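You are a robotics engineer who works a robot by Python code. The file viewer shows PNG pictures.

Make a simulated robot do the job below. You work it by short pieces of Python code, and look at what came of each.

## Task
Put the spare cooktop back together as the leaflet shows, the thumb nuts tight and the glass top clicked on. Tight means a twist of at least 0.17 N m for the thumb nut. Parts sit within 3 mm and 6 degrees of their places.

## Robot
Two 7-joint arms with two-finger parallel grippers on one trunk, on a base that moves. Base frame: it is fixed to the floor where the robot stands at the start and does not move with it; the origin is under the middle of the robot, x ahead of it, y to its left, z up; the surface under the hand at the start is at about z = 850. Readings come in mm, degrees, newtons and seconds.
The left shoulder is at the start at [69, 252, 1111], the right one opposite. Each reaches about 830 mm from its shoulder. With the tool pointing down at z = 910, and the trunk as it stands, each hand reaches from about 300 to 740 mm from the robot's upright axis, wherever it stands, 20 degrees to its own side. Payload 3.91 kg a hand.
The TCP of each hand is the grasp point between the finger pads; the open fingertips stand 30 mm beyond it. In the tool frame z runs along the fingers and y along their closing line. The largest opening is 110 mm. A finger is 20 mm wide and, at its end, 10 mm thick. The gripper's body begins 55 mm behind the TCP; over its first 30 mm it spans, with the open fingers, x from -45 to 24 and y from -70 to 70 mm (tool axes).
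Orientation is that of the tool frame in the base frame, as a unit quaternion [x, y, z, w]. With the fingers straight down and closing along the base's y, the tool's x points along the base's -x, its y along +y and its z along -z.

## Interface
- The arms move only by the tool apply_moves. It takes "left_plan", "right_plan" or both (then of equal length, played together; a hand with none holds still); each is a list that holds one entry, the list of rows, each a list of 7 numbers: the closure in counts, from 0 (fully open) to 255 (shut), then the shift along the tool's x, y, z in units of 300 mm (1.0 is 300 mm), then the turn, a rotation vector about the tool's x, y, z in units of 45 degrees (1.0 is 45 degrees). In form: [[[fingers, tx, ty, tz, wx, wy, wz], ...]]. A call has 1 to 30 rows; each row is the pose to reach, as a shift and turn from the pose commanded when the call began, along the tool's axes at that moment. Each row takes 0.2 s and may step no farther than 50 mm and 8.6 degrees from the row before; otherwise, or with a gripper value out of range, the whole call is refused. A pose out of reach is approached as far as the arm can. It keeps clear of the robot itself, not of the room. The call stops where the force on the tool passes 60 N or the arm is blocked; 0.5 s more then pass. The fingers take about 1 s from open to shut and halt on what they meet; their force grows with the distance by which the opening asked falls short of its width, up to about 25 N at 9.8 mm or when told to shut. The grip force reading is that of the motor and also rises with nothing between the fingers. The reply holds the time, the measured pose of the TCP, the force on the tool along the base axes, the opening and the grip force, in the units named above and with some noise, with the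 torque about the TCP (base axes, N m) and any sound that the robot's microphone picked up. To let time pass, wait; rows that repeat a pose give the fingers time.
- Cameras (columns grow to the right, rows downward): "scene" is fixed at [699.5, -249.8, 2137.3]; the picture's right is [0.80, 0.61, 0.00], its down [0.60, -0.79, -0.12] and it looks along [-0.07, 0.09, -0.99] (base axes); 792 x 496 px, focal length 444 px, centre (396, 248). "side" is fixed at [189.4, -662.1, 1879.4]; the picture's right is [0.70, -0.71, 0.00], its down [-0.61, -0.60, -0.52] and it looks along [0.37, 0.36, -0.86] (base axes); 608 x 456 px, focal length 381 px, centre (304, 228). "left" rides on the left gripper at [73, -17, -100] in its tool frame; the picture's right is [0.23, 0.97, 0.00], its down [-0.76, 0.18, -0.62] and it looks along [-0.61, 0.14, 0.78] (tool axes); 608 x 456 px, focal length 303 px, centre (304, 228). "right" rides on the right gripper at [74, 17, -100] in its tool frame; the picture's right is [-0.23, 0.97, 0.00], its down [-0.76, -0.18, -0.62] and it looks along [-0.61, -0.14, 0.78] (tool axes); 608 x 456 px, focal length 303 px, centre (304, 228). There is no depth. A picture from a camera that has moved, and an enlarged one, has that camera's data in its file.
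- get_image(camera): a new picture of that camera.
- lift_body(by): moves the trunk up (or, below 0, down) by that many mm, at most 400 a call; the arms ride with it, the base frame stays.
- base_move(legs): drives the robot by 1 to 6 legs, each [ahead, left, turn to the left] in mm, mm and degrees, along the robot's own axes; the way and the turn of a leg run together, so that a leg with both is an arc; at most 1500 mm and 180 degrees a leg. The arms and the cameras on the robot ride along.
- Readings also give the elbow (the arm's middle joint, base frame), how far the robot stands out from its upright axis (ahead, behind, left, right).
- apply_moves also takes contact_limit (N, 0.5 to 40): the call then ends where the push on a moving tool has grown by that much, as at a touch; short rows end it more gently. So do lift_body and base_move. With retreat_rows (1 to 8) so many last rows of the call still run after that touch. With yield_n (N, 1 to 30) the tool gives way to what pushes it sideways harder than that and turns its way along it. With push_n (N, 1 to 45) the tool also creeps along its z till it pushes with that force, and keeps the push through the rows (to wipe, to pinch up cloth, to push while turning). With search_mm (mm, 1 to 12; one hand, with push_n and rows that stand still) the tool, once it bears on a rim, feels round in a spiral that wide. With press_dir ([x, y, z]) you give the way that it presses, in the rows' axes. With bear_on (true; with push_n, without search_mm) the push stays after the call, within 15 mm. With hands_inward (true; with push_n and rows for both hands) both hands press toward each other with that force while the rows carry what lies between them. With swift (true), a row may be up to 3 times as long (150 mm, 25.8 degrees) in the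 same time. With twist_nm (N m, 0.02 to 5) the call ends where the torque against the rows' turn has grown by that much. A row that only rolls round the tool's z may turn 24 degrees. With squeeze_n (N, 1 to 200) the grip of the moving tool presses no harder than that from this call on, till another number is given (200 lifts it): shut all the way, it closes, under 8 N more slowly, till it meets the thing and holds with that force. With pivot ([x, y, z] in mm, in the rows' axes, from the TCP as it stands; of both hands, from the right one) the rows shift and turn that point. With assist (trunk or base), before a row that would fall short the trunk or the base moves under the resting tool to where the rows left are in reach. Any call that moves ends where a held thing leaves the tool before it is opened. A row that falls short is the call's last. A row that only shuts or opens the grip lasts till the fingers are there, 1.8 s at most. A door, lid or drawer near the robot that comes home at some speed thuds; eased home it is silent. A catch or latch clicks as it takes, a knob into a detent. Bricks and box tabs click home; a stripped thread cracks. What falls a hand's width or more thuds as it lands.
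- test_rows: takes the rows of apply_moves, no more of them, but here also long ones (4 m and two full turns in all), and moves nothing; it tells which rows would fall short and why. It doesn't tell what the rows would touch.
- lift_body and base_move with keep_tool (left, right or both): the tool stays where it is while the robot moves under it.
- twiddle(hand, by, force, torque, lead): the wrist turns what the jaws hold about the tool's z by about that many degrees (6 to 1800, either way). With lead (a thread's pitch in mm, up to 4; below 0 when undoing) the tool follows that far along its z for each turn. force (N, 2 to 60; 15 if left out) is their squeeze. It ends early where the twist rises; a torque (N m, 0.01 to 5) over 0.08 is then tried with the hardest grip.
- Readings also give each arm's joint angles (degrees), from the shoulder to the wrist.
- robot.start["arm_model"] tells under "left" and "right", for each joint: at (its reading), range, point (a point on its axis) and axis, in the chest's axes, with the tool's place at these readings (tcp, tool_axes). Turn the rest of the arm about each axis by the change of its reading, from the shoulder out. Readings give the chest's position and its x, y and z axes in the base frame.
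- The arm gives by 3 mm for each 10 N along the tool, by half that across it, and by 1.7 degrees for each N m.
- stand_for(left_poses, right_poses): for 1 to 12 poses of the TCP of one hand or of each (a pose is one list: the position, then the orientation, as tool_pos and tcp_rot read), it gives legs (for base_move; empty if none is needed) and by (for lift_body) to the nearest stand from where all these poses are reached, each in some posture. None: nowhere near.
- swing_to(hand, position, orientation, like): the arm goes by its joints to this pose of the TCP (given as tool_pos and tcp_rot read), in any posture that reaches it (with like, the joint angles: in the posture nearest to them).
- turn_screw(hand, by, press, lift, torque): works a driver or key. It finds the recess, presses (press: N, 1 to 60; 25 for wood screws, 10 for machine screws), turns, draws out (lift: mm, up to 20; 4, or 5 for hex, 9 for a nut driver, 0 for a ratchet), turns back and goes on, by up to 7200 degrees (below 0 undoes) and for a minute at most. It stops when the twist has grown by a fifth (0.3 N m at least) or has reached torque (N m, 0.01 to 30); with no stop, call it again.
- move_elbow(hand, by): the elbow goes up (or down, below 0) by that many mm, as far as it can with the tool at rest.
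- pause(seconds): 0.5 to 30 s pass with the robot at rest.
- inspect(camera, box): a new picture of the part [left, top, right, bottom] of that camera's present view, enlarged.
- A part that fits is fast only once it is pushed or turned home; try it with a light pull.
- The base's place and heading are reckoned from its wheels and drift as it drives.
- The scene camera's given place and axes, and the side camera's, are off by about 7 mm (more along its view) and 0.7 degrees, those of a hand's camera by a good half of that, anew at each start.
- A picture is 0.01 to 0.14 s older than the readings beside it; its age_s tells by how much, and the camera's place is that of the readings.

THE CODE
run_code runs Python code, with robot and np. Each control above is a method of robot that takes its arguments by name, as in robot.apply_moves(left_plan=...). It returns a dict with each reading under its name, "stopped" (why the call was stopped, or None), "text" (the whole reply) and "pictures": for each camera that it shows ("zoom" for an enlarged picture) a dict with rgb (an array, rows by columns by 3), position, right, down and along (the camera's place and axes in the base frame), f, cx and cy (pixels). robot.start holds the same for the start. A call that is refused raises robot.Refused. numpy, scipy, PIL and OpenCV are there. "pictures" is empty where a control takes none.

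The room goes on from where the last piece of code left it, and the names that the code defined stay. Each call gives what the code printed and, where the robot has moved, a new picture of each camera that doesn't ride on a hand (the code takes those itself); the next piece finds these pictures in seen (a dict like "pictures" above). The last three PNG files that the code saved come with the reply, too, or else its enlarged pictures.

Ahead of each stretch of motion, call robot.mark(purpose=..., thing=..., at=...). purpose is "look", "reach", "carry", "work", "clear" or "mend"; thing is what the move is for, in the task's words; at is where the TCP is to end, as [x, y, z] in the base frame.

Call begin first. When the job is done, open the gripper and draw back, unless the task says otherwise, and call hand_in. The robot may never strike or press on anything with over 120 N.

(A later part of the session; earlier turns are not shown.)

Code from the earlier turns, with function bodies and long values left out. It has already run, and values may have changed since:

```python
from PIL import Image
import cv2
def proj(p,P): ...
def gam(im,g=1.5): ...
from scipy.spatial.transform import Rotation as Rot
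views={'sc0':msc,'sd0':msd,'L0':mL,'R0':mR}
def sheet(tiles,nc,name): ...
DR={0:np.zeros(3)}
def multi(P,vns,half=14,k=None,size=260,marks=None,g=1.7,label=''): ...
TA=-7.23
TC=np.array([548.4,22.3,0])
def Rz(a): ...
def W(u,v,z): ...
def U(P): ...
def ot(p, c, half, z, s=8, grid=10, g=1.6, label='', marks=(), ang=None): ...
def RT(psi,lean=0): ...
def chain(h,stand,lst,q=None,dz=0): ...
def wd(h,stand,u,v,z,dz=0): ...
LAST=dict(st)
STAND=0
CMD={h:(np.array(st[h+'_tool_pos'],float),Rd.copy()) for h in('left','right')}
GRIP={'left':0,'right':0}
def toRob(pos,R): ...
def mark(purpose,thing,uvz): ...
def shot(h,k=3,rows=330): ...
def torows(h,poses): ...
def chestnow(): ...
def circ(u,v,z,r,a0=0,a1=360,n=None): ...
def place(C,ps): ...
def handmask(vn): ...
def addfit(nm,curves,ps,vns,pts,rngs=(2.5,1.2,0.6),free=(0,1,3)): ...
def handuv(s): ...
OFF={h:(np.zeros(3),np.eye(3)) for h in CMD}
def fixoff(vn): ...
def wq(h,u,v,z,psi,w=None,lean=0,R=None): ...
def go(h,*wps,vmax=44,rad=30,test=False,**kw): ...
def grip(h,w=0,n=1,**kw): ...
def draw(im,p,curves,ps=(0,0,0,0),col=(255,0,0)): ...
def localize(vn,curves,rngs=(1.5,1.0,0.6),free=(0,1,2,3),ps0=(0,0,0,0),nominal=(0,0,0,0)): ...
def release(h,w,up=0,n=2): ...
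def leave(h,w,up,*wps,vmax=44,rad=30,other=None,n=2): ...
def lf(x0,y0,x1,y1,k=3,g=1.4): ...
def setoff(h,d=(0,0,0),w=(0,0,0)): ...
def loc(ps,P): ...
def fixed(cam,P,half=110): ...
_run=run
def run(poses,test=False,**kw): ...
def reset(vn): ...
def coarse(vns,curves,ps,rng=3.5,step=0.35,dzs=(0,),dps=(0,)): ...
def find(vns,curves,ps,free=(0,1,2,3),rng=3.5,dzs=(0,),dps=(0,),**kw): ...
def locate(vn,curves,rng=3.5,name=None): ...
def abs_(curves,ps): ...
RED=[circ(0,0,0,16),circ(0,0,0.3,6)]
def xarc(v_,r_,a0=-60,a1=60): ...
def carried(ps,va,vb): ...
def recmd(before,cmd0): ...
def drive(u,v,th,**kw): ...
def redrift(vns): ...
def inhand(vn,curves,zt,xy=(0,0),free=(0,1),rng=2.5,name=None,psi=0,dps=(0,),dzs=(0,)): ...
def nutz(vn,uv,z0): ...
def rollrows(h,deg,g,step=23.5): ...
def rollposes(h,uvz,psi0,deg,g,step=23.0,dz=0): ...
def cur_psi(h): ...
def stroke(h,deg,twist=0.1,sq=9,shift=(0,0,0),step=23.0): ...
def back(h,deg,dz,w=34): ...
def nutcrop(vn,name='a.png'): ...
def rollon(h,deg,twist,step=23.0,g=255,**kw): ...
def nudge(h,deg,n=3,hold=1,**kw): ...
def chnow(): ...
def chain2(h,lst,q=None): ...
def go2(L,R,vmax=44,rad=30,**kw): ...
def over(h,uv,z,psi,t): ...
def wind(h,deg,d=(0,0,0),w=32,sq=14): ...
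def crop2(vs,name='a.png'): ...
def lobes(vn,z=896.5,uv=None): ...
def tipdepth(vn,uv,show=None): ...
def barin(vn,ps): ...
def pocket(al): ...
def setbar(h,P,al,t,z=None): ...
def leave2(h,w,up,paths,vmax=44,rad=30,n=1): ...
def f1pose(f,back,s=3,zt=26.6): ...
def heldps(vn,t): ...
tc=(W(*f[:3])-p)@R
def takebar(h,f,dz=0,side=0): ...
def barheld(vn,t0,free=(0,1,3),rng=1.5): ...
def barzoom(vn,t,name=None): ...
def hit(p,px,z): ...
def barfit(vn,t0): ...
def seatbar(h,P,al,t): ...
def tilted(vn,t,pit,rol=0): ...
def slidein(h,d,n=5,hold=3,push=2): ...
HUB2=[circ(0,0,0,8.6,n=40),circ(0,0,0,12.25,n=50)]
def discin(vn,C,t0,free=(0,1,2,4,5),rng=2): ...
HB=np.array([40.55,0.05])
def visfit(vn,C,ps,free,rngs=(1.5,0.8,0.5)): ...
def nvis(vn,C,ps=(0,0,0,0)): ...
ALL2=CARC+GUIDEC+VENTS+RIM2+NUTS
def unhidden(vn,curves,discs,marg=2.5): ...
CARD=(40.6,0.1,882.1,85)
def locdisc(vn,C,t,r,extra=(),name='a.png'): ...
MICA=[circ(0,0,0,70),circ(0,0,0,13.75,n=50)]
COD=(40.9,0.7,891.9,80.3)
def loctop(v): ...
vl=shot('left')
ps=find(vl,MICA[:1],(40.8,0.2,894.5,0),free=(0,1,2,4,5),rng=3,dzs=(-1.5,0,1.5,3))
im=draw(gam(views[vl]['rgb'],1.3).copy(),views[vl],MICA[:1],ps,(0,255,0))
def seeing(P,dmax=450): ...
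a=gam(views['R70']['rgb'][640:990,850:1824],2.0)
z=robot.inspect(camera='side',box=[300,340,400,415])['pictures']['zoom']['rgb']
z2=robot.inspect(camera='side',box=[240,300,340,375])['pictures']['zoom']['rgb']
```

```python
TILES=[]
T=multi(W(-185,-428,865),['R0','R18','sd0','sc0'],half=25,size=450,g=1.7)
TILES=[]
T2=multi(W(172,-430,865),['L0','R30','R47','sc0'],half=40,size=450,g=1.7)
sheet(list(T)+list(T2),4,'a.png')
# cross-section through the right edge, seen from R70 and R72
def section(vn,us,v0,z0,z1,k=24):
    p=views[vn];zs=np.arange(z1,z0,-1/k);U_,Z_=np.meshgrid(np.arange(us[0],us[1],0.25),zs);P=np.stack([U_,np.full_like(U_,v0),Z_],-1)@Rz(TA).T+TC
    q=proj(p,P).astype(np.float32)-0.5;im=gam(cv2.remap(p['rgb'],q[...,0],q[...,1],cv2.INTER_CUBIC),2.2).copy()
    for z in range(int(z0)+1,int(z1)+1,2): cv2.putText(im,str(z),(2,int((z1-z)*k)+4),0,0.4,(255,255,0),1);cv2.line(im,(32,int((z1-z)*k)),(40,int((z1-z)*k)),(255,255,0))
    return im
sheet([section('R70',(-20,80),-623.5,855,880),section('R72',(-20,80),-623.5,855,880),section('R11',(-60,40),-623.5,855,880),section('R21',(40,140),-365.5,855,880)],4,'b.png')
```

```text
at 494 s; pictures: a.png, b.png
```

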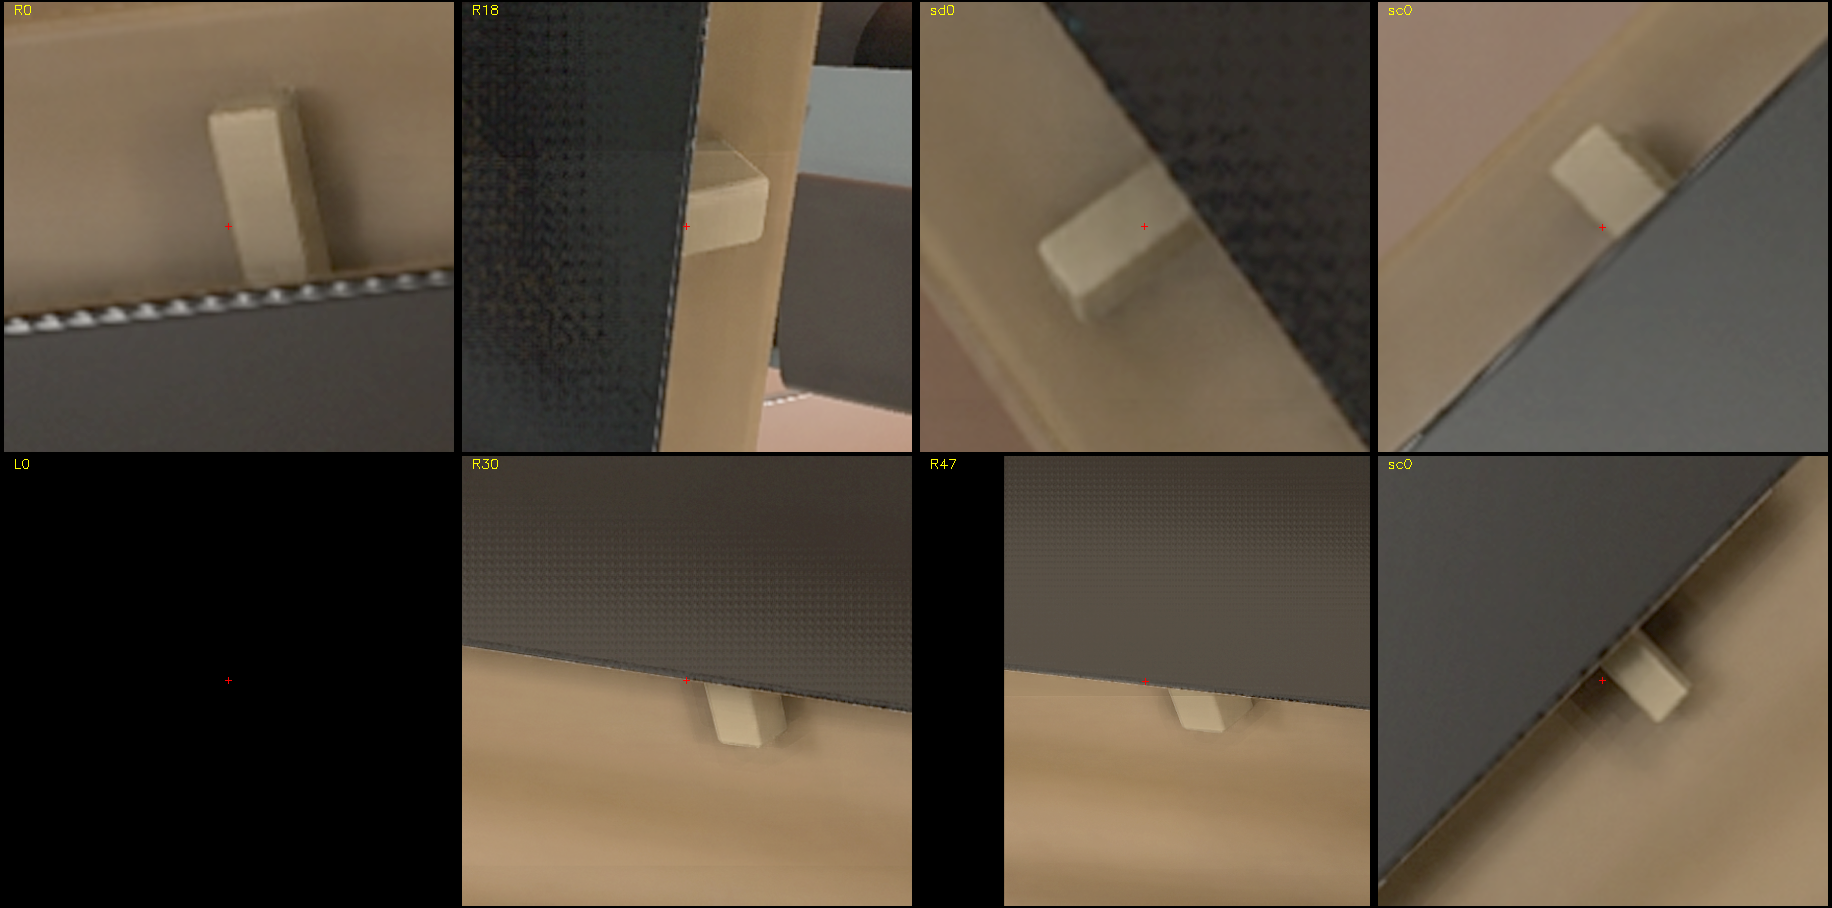

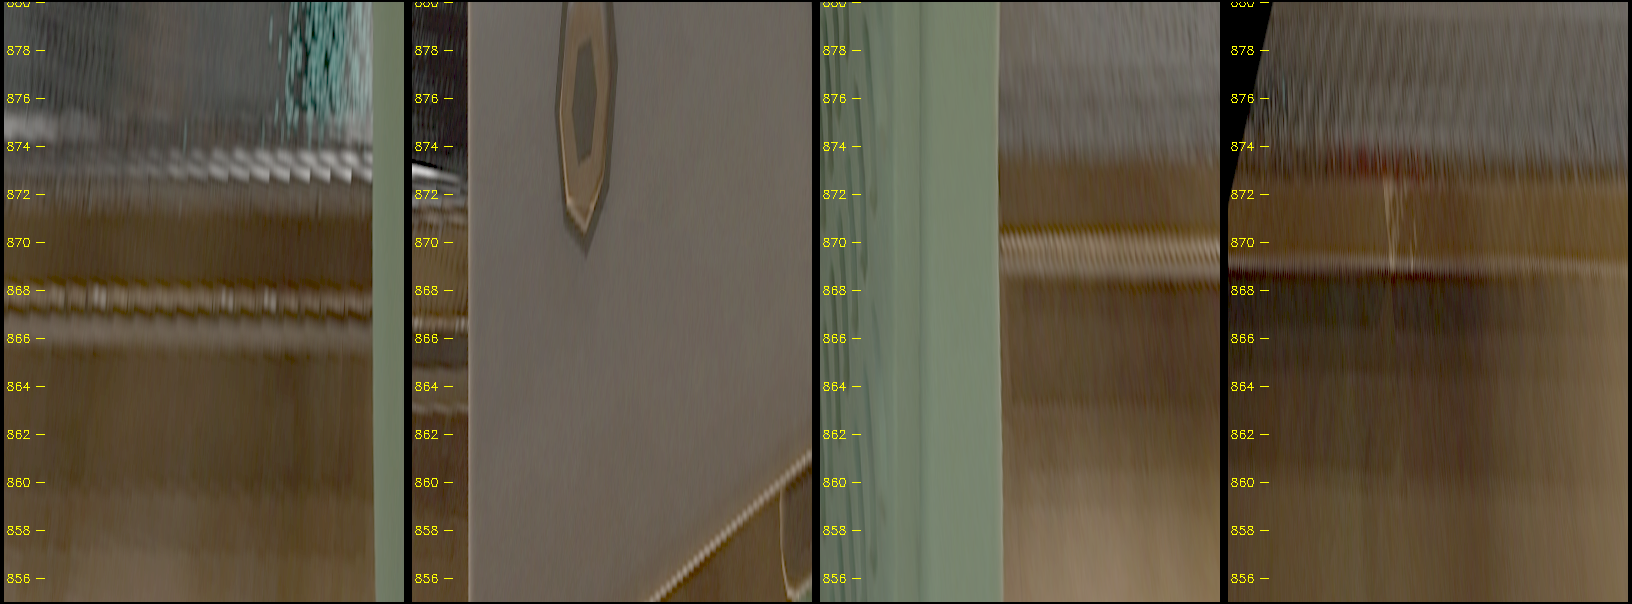

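```python
def pose7(h,u,v,z,psi):
    p,R=toRob(W(u,v,z),RT(psi));return [*map(float,p),*map(float,Rot.from_matrix(R).as_quat())]
Lp=[pose7('left',-3,-354,897,90),pose7('left',-3,-354,960,90),pose7('left',0,140,960,90),pose7('left',0,140,929,90)]
Rp=[pose7('right',-3,-634,897,90),pose7('right',-3,-634,960,90),pose7('right',0,-140,960,90),pose7('right',0,-140,929,90)]
r=robot.stand_for(left_poses=Lp,right_poses=Rp);print(r['text'])
for st in [(-410,-247,0),(-430,-247,0),(-450,-247,0),(-430,-230,-8)]:
    print(st,[round(wd('left',st,*x)) for x in((-3,-354,897),(0,-100,960),(0,5,960),(0,140,929))],[round(wd('right',st,*x)) for x in((-3,-634,897),(0,-490,960),(0,-140,929))])
st=(-425,-247,0)
q=chain('left',st,[('a',0,100,965,90),('mid',0,-100,965,90),('pick',-3,-354,897,90),('place',0,140,929,90)],q=np.array([124,36,-98,110,-88,85,-21.]))
q=chain('right',st,[('a',0,-500,965,90),('pick',-3,-634,897,90),('mid',0,-400,965,90),('place',0,-140,929,90)],q=np.array([108,45,-83,110,85,-92,-30.]))
```

```text
legs: [[75.0, -75.0, 0.0], [0.0, 0.0, 15.0]]
by: 0.0
(-410, -247, 0) [496, 363, 347, 370] [368, 347, 498]
(-430, -247, 0) [510, 382, 367, 389] [387, 367, 512]
(-450, -247, 0) [525, 401, 387, 408] [406, 387, 526]
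(-430, -230, -8) [490, 351, 333, 355] [424, 402, 531]
l a        e=  0.0 [131.  71. -96. 120. -84.  93. -41.] elbow [-225.  310. 1136.]
l mid      e=  0.0 [130.  40. -95. 119. -81.  88. -11.] elbow [ -90.  195. 1161.]
l pick     e=  0.0 [122.  -4. -97.  87. -86.  83.   1.] elbow [ -30.  -49. 1125.]
l place    e=  0.0 [ 131.   76. -102.  117.  -88.   88.  -49.] elbow [-250.  320. 1126.]
r a        e=  0.2 [115.  57. -77. 122.  94. -99. -25.] elbow [-154. -762. 1104.]
r pick     e=  0.0 [107.  76. -81. 118.  86. -89. -49.] elbow [-253. -815. 1093.]
r mid      e=  0.0 [ 116.   40.  -78.  119.   93. -100.  -11.] elbow [ -87. -691. 1103.]
r place    e=  0.0 [115.  -4. -85.  86.  86. -95.  -0.] elbow [ -30. -446. 1093.]
at 494 s; pictures: scene, side
```

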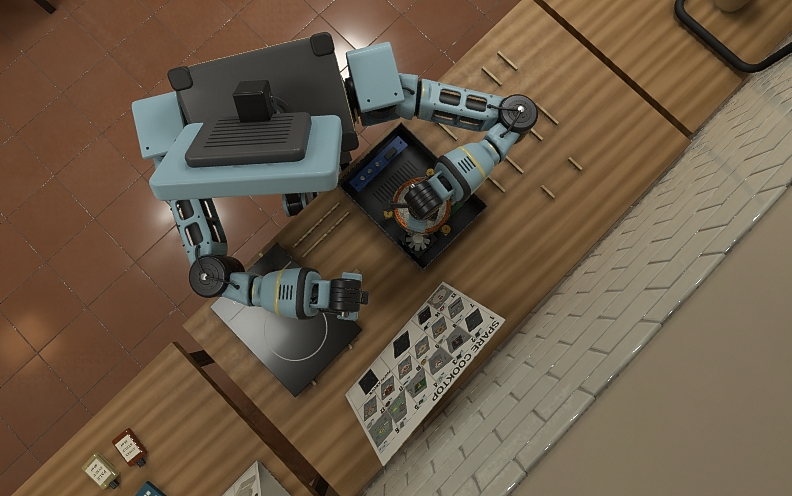

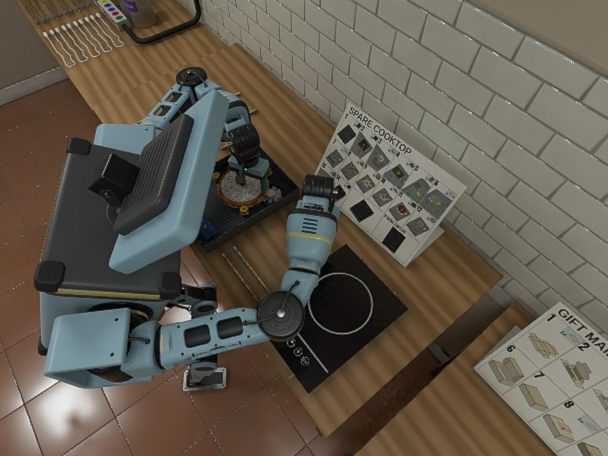

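```python
import inspect as _i
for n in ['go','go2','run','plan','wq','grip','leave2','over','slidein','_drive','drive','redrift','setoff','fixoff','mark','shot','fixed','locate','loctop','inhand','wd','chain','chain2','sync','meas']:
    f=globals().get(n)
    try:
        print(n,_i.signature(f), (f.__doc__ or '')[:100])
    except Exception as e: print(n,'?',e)
print(CMD,GRIP,OFF)
print(tc,HB)
v=fixed('side',W(40,-150,880),330)
from PIL import Image
Image.fromarray(v['rgb']).save('a.png')
```

```text
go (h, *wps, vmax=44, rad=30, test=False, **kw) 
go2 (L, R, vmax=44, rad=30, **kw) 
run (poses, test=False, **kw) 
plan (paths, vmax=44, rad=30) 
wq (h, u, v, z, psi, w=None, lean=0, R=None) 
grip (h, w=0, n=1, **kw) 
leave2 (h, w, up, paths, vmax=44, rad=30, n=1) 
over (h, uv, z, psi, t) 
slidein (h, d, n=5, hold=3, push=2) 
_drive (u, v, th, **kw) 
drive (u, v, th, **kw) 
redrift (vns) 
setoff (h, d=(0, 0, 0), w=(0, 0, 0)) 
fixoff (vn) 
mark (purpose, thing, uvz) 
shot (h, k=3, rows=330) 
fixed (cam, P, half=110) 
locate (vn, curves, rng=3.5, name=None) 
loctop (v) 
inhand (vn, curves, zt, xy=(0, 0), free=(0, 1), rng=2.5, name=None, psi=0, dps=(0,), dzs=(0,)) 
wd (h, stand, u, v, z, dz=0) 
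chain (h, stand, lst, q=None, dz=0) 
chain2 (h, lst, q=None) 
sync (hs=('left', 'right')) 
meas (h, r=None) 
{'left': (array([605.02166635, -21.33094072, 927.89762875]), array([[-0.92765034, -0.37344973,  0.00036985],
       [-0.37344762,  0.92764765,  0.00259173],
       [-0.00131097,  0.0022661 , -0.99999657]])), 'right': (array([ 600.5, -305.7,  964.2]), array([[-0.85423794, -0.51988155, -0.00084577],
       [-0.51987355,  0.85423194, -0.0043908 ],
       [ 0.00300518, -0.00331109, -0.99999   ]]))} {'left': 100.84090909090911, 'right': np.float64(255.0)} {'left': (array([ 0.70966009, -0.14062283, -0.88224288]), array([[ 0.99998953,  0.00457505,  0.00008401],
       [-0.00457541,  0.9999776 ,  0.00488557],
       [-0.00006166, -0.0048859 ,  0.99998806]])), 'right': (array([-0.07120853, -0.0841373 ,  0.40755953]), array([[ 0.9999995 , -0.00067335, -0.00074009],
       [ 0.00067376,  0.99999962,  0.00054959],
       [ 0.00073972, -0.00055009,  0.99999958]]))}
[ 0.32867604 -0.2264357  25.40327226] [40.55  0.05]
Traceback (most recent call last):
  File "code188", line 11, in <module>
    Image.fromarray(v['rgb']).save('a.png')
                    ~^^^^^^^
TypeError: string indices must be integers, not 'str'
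at 494 s; pictures: 2503_zoom.png, 2504_zoom.png, 2505_zoom.png
```

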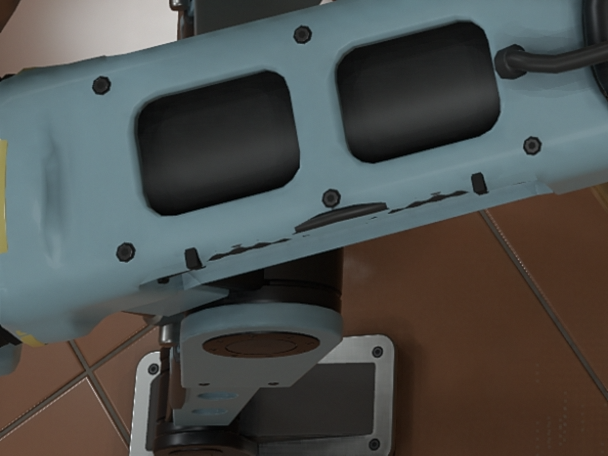

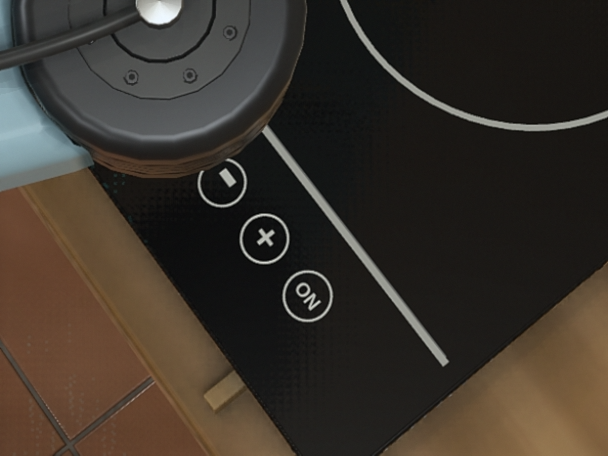

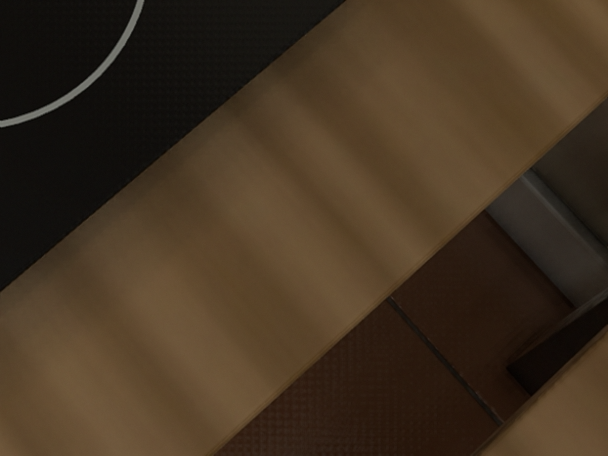

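```python
from PIL import Image
a=robot.get_image(camera='scene')['pictures']['scene']; b=robot.get_image(camera='side')['pictures']['side']
Image.fromarray(a['rgb']).resize((1188,744)).save('a.png'); Image.fromarray(b['rgb']).resize((1064,798)).save('b.png')
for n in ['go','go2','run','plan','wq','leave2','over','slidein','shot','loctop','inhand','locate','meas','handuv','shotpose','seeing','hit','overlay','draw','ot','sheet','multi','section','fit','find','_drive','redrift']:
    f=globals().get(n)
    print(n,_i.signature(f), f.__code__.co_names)
print(type(v),v)
```

```text
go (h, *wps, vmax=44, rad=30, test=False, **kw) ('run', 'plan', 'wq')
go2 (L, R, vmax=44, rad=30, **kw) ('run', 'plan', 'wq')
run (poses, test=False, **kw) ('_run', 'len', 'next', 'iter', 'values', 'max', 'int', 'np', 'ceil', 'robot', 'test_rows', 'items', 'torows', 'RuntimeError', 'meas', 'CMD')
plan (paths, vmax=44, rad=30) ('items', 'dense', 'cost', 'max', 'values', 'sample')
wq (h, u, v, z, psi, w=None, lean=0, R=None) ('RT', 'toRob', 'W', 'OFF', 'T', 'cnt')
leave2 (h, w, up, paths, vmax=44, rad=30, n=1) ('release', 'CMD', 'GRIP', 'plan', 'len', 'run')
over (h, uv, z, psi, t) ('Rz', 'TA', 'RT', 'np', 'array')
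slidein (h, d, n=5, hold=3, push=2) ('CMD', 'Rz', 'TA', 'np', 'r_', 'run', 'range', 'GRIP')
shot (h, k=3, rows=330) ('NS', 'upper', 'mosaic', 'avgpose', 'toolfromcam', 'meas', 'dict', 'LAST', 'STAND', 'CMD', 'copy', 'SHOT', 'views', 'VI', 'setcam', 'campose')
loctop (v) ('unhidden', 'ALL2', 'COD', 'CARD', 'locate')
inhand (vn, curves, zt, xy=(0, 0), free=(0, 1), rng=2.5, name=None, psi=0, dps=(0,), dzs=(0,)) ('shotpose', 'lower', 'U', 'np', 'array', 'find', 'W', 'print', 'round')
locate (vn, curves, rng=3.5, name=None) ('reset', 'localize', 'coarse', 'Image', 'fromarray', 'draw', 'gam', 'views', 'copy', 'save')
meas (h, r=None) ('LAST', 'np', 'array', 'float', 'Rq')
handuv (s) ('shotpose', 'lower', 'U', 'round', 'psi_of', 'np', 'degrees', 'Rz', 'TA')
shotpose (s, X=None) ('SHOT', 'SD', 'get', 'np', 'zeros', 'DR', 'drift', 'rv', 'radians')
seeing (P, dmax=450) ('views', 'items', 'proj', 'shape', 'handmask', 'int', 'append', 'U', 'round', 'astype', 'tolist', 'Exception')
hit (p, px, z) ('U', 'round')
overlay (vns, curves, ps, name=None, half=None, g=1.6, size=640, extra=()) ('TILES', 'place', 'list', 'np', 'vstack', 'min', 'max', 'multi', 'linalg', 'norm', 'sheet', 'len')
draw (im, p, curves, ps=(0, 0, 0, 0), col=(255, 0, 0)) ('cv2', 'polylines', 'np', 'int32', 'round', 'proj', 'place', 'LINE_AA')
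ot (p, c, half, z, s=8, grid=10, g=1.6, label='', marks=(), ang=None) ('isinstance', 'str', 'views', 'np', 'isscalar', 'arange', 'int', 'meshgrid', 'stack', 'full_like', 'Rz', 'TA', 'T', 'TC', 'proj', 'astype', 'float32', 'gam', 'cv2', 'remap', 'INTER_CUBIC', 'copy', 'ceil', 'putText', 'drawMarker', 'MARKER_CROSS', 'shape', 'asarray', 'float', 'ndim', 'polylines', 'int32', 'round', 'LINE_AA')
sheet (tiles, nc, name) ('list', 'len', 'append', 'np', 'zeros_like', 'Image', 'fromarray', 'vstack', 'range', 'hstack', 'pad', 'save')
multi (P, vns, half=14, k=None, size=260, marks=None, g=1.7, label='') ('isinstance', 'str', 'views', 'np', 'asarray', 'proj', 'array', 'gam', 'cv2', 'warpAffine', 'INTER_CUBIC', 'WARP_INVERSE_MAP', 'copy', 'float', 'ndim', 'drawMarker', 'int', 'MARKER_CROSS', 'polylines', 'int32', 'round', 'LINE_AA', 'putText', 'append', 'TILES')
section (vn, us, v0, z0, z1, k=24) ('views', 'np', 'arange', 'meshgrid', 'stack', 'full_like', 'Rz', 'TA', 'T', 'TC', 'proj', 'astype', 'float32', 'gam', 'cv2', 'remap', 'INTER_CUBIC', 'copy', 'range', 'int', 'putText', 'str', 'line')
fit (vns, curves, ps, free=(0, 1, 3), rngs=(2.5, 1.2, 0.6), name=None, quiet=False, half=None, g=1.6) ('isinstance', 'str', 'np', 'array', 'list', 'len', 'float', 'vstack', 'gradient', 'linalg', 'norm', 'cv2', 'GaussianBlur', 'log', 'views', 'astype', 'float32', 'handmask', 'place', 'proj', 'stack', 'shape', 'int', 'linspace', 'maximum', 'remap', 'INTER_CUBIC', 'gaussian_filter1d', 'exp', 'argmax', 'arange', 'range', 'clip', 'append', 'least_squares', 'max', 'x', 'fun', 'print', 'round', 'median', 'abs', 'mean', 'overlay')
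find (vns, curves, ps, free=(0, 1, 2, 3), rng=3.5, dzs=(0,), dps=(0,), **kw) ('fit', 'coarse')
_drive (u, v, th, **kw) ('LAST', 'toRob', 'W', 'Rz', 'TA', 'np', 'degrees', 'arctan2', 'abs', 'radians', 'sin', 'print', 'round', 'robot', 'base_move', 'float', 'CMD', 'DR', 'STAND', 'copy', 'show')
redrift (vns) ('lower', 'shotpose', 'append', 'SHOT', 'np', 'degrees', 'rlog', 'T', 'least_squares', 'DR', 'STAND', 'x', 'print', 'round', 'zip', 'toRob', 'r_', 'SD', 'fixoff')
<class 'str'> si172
at 494 s; pictures: a.png, b.png
```

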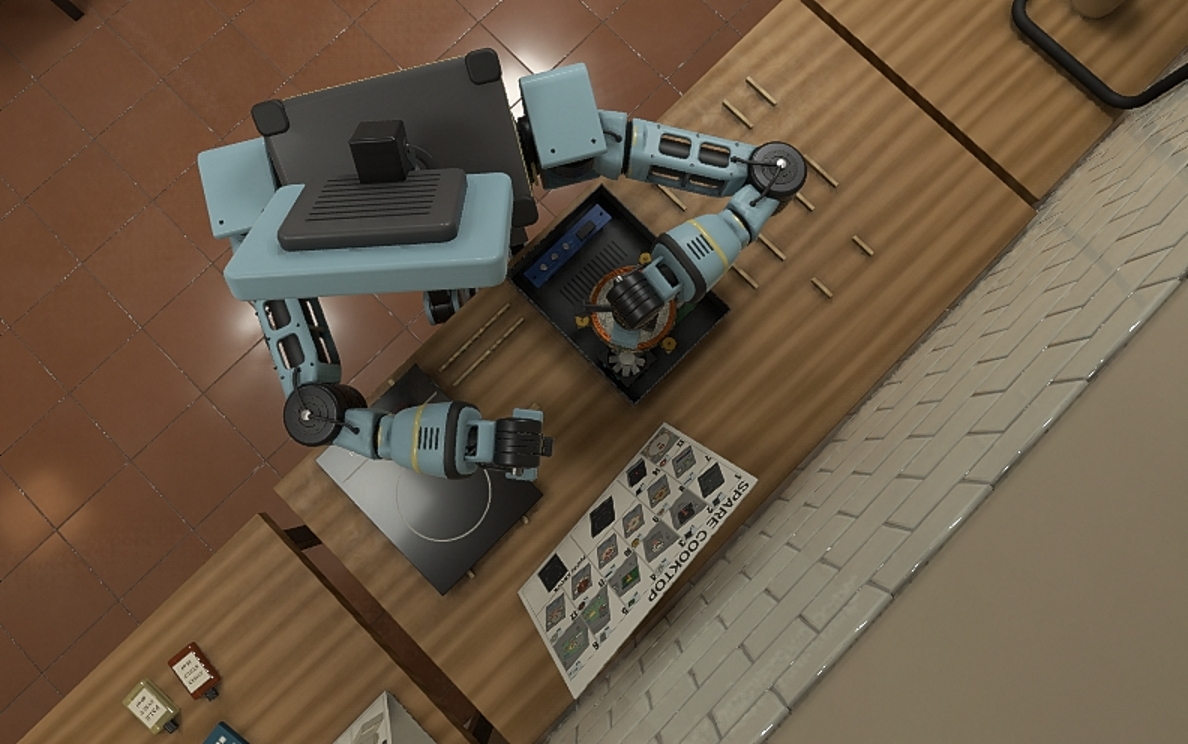

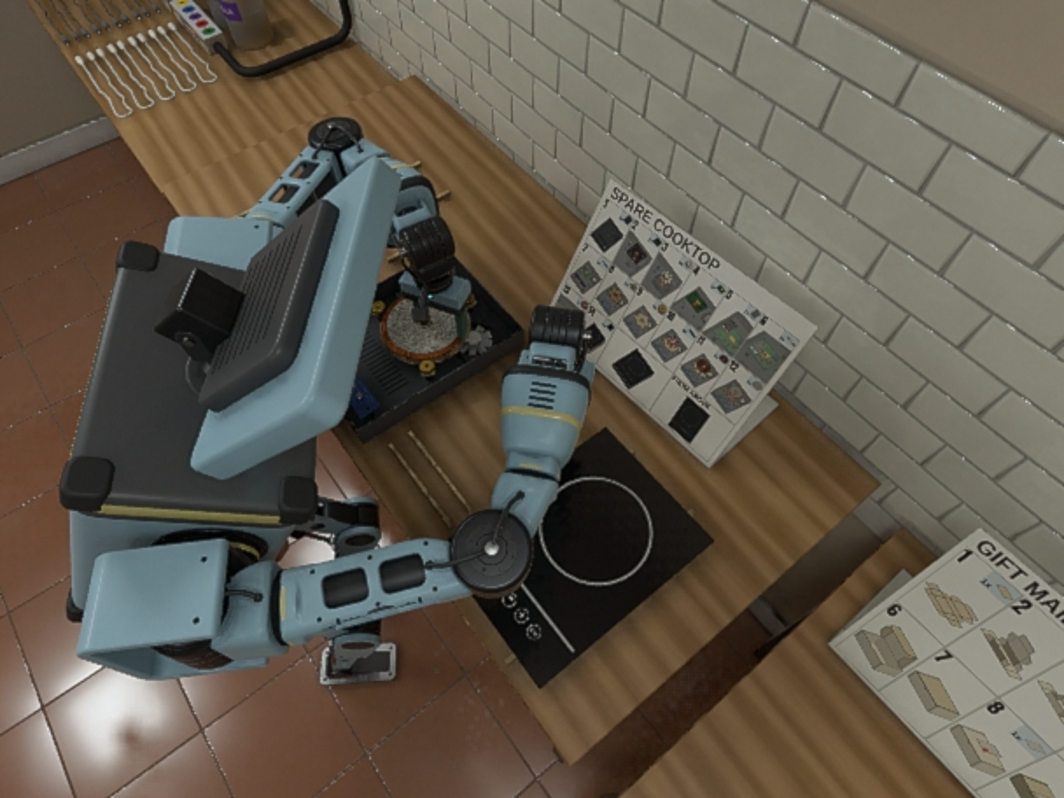

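```python
p=over('right',HB,947,40,tc); print(p)
mark('carry','red sensor cap',(p[0],p[1],947))
r=go2([(61,-33.6,962,30),(88,200,975,30)],[(55,-60,963,40),(p[0],p[1],947,40)],vmax=44,rad=25,squeeze_n=200)
v=shot('right'); print(v)
loctop(v)
print(handuv(v))
Image.fromarray(gam(views[v]['rgb'],1.3) if False else views[v]['rgb']).resize((1100,int(1100*views[v]['rgb'].shape[0]/views[v]['rgb'].shape[1]))).save('b.png')
```

```text
(np.float64(40.656230392557575), np.float64(0.43472869126124064), 947, 40)
Traceback (most recent call last):
  File "code190", line 3, in <module>
    r=go2([(61,-33.6,962,30),(88,200,975,30)],[(55,-60,963,40),(p[0],p[1],947,40)],vmax=44,rad=25,squeeze_n=200)
  File "code90", line 2, in go2
    return run(plan({'left':[wq('left',*w) for w in L],'right':[wq('right',*w) for w in R]},vmax,rad),**kw)
  File "code42", line 8, in run
    if 'fall short' in t: raise RuntimeError(t)
                          ^^^^^^^^^^^^^^^^^^^^^
RuntimeError: right hand would fall short: row 5, 6, 7, 8, 9, 10, 11 (row 5: the arm would meet the robot's body; short by 26.0 mm and 0.0 degrees; no clear posture reaches the last pose from here; it does with the base 0.0 mm ahead and 200.0 to the left; with assist the robot looks for a place from which the rows are in reach)
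at 494 s; pictures: scene, side
```

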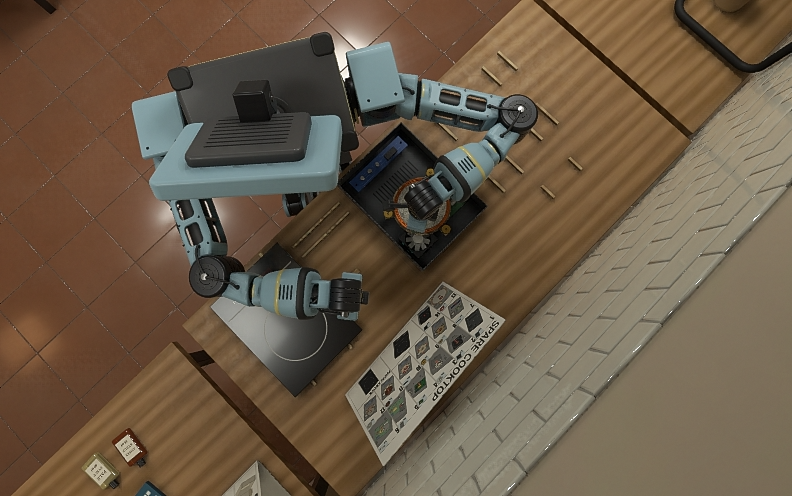

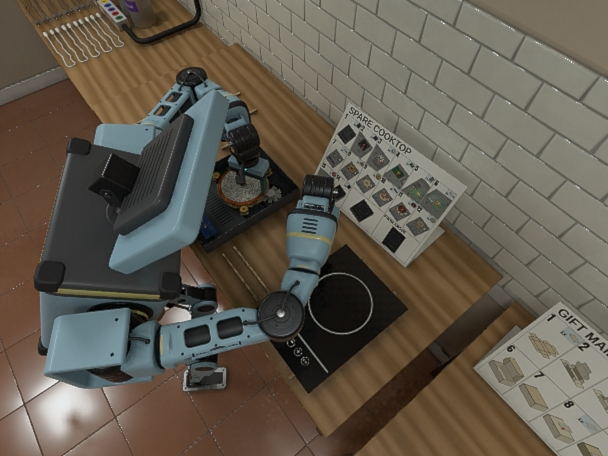

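```python
mark('clear','mica',(88,200,975))
r=go2([(61,-33.6,962,30),(88,200,975,30)],[(80,-215,964,40)],vmax=44,rad=25,squeeze_n=200)
mark('carry','red sensor cap',(p[0],p[1],947))
r=go('right',(50,-50,962,40),(p[0],p[1],947,40),vmax=44,rad=30)
v=shot('right'); print(v)
loctop(v)
print(handuv(v))
im=views[v]['rgb']; Image.fromarray(im).resize((1100,int(1100*im.shape[0]/im.shape[1]))).save('b.png')
```

```text
t 495.8 stopped: None ["left joints allow a turn about the tool's z of: [70.0, -270.0]", "right joints allow a turn about the tool's z of: [160.0, -180.0]"]
 l uvz [ 87.2 200.7 976. ] psi 30.0 tilt [ 0.1 -0.1] m-c [-0.   0.7  0.1] [-0.4 -0.1 -0.3] w 66.5 gf 0.1 F [0.5, -1.6, -0.1] T [0.01, 0.0, -0.02] q [114, 114, -74, 132, -81, 97, -102]
 r uvz [  81.1 -214.9  963.5] psi 40.0 tilt [-0.3  0.1] m-c [ 1.  -0.2 -0.1] [0.1 0.2 0. ] w 30.8 gf 25.1 F [-0.7, 0.7, -0.1] T [-0.03, -0.02, 0.01] q [117, -11, -79, 72, 85, -100, 13]
Traceback (most recent call last):
  File "code191", line 4, in <module>
    r=go('right',(50,-50,962,40),(p[0],p[1],947,40),vmax=44,rad=30)
  File "code25", line 9, in go
    return run(plan({h:[wq(h,*w) for w in wps]},vmax,rad),test=test,**kw)
  File "code42", line 8, in run
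    if 'fall short' in t: raise RuntimeError(t)
                          ^^^^^^^^^^^^^^^^^^^^^
RuntimeError: right hand would fall short: row 2, 3, 4, 5, 6, 7, 8 (row 2: the arm would meet the robot's body; short by 13.0 mm and 0.0 degrees; no clear posture reaches the last pose from here; it does with the base 0.0 mm ahead and 200.0 to the left; with assist the robot looks for a place from which the rows are in reach)
at 496 s; pictures: scene, side
```

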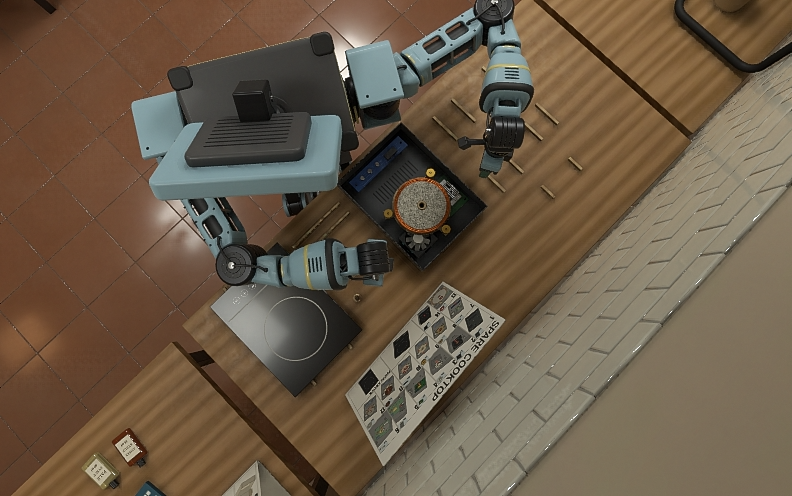

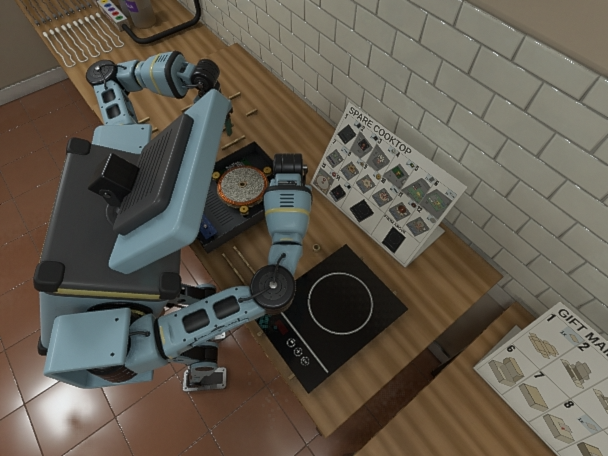

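```python
for k,x in LAST.items():
    if k not in('pictures','text'): print(k,x)
print(LAST['text'][:200])
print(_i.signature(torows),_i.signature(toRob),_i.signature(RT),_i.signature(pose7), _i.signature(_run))
print(TA,TC,DR,STAND)
print(wq('right',40,0,947,40))
```

```text
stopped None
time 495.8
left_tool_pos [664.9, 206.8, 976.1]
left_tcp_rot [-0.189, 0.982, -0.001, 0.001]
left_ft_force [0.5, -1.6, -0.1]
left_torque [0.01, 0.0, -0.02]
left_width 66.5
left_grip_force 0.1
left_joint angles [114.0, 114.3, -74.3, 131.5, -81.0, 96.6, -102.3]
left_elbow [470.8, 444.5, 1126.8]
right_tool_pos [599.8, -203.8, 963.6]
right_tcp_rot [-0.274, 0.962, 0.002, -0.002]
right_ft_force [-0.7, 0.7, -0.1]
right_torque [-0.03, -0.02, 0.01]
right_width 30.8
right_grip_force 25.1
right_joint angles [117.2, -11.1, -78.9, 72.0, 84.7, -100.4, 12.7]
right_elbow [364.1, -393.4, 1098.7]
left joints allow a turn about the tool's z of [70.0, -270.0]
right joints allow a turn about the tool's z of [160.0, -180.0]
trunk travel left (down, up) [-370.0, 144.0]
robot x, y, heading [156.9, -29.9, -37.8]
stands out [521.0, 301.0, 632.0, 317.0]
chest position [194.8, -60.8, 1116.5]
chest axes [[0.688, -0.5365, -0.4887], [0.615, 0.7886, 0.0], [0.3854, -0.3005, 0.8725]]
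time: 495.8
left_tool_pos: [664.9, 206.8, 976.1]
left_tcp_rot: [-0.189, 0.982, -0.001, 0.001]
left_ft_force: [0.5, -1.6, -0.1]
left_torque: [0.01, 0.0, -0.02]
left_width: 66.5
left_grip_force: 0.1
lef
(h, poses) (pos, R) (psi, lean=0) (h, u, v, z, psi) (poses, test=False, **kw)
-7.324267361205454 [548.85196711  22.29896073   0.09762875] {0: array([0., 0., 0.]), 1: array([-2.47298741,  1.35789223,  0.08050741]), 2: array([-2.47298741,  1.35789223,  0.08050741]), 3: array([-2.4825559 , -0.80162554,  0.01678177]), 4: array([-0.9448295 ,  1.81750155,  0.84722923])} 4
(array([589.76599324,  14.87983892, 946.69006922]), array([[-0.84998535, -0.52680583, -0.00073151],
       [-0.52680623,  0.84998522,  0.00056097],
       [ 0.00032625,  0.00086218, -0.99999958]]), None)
at 496 s; pictures: none, as the robot has not moved
```

```python
from scipy.spatial.transform import Rotation as Rot
def Rzd(a):
    a=np.radians(a); return np.array([[np.cos(a),-np.sin(a),0],[np.sin(a),np.cos(a),0],[0,0,1]])
def nowstand():
    x,y,hd=LAST['robot x, y, heading']
    o=wq('right',0,0,900,0); e=wq('right',100,0,900,0)
    ang=np.degrees(np.arctan2(*(e[0]-o[0])[[1,0]]))
    d=Rzd(-ang)@(np.array([x,y,900])-o[0])
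    return d[0],d[1],hd-ang
print(nowstand())
def virt(st,u,v,z,psi):
    s0=nowstand(); d=Rzd(s0[2]-st[2])@np.array([u-st[0],v-st[1],0])
    return (s0[0]+d[0],s0[1]+d[1],z,psi+s0[2]-st[2])
def rowsof(h,poses):
    P0,R0=CMD[h]; out=[]
    for P,R,_ in poses:
        out.append([float(GRIP[h])]+list(R0.T@(P-P0)/300)+list(np.degrees(Rot.from_matrix(R0.T@R).as_rotvec())/45))
    return [out]
def vtest(st,L=None,R=None):
    kw={}
    if L: kw['left_plan']=rowsof('left',[wq('left',*virt(st,*w)) for w in L])
    if R: kw['right_plan']=rowsof('right',[wq('right',*virt(st,*w)) for w in R])
    return robot.test_rows(**kw)['text']
for st in [(-420,-133,0),(-420,-200,0),(-420,-247,0),(-450,-200,0),(-400,-220,5)]:
    print(st,'cap',vtest(st,R=[(40,0,962,70),(40,0,926,70)])[:260])
for st in [(-420,-247,0),(-450,-247,0),(-480,-247,0),(-420,-200,0)]:
    print(st,'R',vtest(st,R=[(0,-400,960,90),(0,-634,960,90),(0,-634,897,90),(0,-634,960,90),(0,-400,960,90),(0,-200,960,90),(0,-140,960,90),(0,-140,928,90)])[:260])
    print(st,'L',vtest(st,L=[(0,140,960,90),(0,140,928,90),(0,0,960,90),(0,-200,960,90),(0,-300,960,90),(0,-354,960,90),(0,-354,897,90)])[:260])
```

```text
(np.float64(-382.1062815400798), np.float64(-105.85125962363294), np.float64(-29.628503408135366))
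(-420, -133, 0) cap every row is in reach
(-420, -200, 0) cap right hand would fall short: row 1, 2 (row 1: the arm would meet the robot's body; short by 43.0 mm and 0.0 degrees; no clear posture reaches the last pose from here; it does with the base 71.0 mm ahead and 71.0 to the left; it does with the tool turned by [15
(-420, -247, 0) cap right hand would fall short: row 1, 2 (row 1: the arm would meet the robot's body; short by 90.0 mm and 0.0 degrees; no clear posture reaches the last pose from here; it does with the base 0.0 mm ahead and 100.0 to the left; it does with the tool turned by [16
(-450, -200, 0) cap right hand would fall short: row 1, 2 (row 1: the arm would meet the robot's body; short by 52.0 mm and 0.0 degrees; no clear posture reaches the last pose from here; it does with the base 71.0 mm ahead and 71.0 to the left; it does with the tool turned by [8.
(-400, -220, 5) cap right hand would fall short: row 1, 2 (row 1: the arm would meet the robot's body; short by 24.0 mm and 2.0 degrees; no clear posture reaches the last pose from here; it does with the base 71.0 mm ahead and 71.0 to the left; it does with the tool turned by [14
(-420, -247, 0) R every row is in reach
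(-420, -247, 0) L left hand would fall short: row 4, 5, 6, 7 (row 4: the arm would meet the other arm; short by 186.0 mm and 0.0 degrees; the last pose is in reach with the trunk moved by 50.0 mm; with assist the robot looks for a place from which the rows are in reach)
(-450, -247, 0) R every row is in reach
(-450, -247, 0) L left hand would fall short: row 4, 5, 6, 7 (row 4: the arm would meet the other arm; short by 193.0 mm and 0.0 degrees; the last pose is in reach with the trunk moved by 50.0 mm; with assist the robot looks for a place from which the rows are in reach)
(-480, -247, 0) R every row is in reach
(-480, -247, 0) L left hand would fall short: row 4, 5, 6, 7 (row 4: the arm would meet the other arm; short by 162.0 mm and 0.0 degrees; the last pose is in reach with the trunk moved by 50.0 mm; with assist the robot looks for a place from which the rows are in reach)
(-420, -200, 0) R every row is in reach
(-420, -200, 0) L left hand would fall short: row 3, 4, 5, 6, 7 (row 3: the arm would meet the other arm; short by 25.0 mm and 0.0 degrees; the last pose is in reach with the trunk moved by 50.0 mm; with assist the robot looks for a place from which the rows are in reach)
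at 496 s; pictures: scene, side
```

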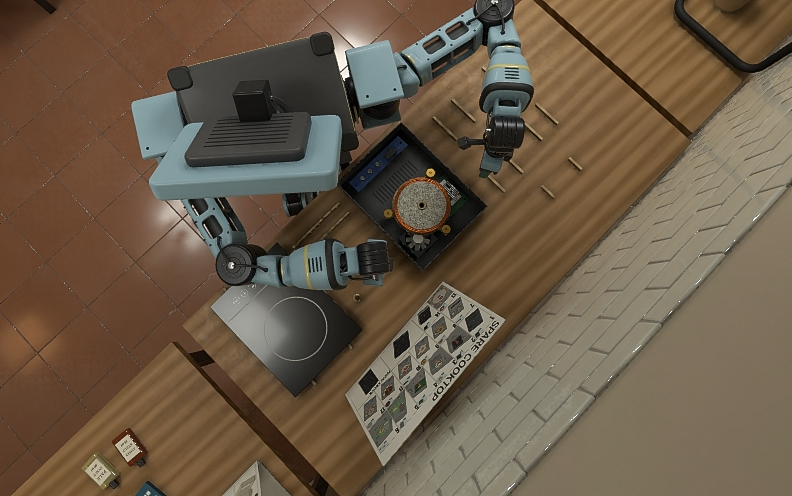

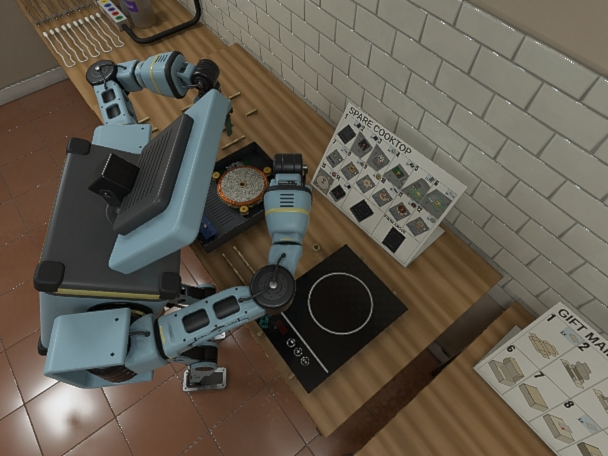

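```python
mark('carry','red sensor cap',(40.5,0,963))
r=drive(-416,-134,0)
print(STAND,CMD)
v=shot('right'); print(v)
loctop(v)
print(handuv(v))
im=views[v]['rgb']; Image.fromarray(im).resize((1100,int(1100*im.shape[0]/im.shape[1]))).save('b.png')
```

```text
leg [-25.9 -36.4] 29.6
t 497.9 stopped: None []
 l uvz [-161.9  365.7  975.9] psi 59.9 tilt [0.3 0. ] m-c [ 1.6 -0.3  0. ] [-0.3 -0.4 -0.1] w 66.5 gf 0.0 F [0.0, 0.4, 1.0] T [0.01, 0.01, 0.01] q [114, 114, -74, 132, -81, 97, -102]
 r uvz [ 38.6   2.  963.8] psi 69.9 tilt [-0.1  0.3] m-c [ 2.9 -0.1  0.2] [ 0.2 -0.   0.3] w 30.8 gf 24.8 F [-0.6, 0.7, 0.0] T [-0.02, 0.02, 0.01] q [117, -11, -79, 73, 84, -100, 13]
[115.8, -50.9, -8.1] wanted [119.3 -53. ] [166.7, -61.2, 1116.2] [520.0, 301.0, 632.0, 316.0]
turn 29.71 29.93
5 {'left': (array([441.72409382, 404.95464287, 975.97987162]), array([[-0.61689851, -0.78703931, -0.00231272],
       [-0.78704026,  0.61688661,  0.00430432],
       [-0.00196098,  0.00447553, -0.99998806]])), 'right': (array([588.09389585,  16.60317607, 963.69006922]), array([[-0.47547928, -0.87972645, -0.00091361],
       [-0.87972686,  0.47547938,  0.00012294],
       [ 0.00032625,  0.00086218, -0.99999958]]))}
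R173
fit ['R173'] [-0.89 -0.96 -1.29 -0.25  0.    0.  ] n 622 med 0.17 in 86%
hand right (array([ 39.05,   2.67, 964.82]), np.float64(70.15), array([-0.04,  0.21])) off [0.89 1.11 1.23] [ 0.21 -0.01  0.36]
(array([ 39.05,   2.67, 964.82]), np.float64(70.15), array([-0.04,  0.21]))
at 498 s; pictures: scene, side, b.png
```

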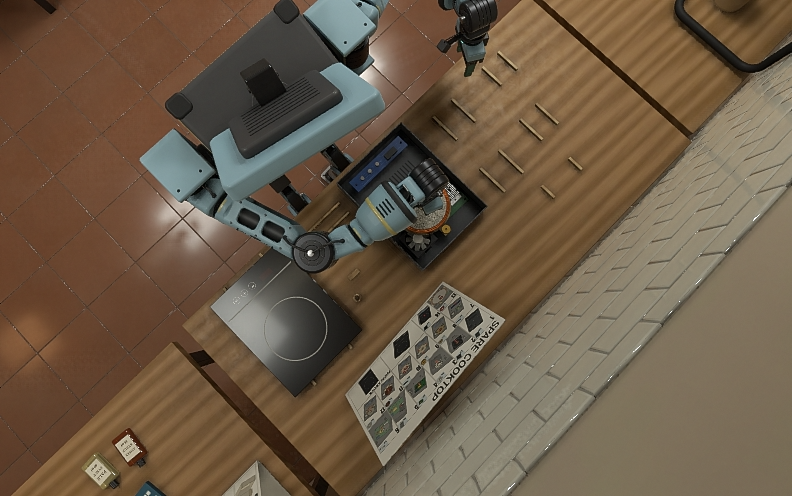

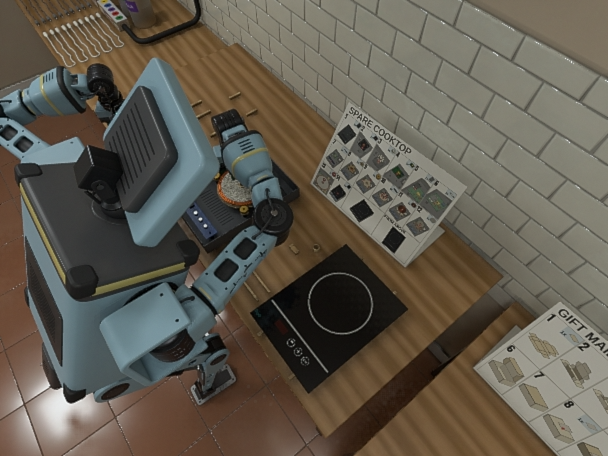

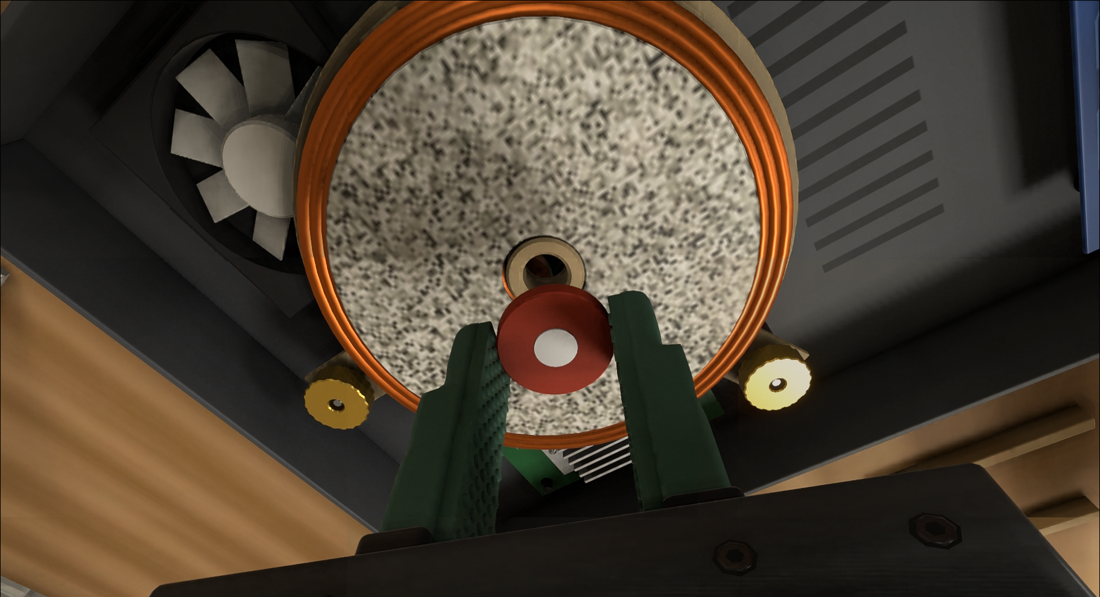

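```python
print(LAST['right_tool_pos'],CMD['right'][0],OFF['right'])
print([ (c.shape, c.mean(0).round(1), np.ptp(c[:,0]).round(1)) for c in HUB2],[ (c.shape, c.mean(0).round(1), np.ptp(c[:,0]).round(1)) for c in RED])
hub=[circ(0,0,7.9,0)] if False else HUB2
t=inhand(v,RED[1:],25.4,xy=(0.3,-0.2),name='a.png'); print(t)
Image.fromarray(ot(v,HB,25,895.9,s=14,grid=5,marks=[(HB[0],HB[1],895.9)]) if False else ot(v,HB,25,895.9,s=14,grid=5)).save('b.png')
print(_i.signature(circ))
```

```text
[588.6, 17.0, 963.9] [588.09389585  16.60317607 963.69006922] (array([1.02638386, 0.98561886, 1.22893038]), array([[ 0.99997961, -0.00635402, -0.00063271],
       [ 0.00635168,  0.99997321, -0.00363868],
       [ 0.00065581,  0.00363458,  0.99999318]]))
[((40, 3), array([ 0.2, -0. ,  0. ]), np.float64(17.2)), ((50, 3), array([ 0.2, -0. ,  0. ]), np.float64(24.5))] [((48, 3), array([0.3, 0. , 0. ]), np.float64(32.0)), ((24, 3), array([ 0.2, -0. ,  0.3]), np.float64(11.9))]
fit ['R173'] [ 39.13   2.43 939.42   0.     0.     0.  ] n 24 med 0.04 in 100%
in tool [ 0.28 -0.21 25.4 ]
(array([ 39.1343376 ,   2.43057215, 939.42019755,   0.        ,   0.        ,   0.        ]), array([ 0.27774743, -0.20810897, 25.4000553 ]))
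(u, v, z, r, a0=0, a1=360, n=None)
at 498 s; pictures: a.png, b.png
```

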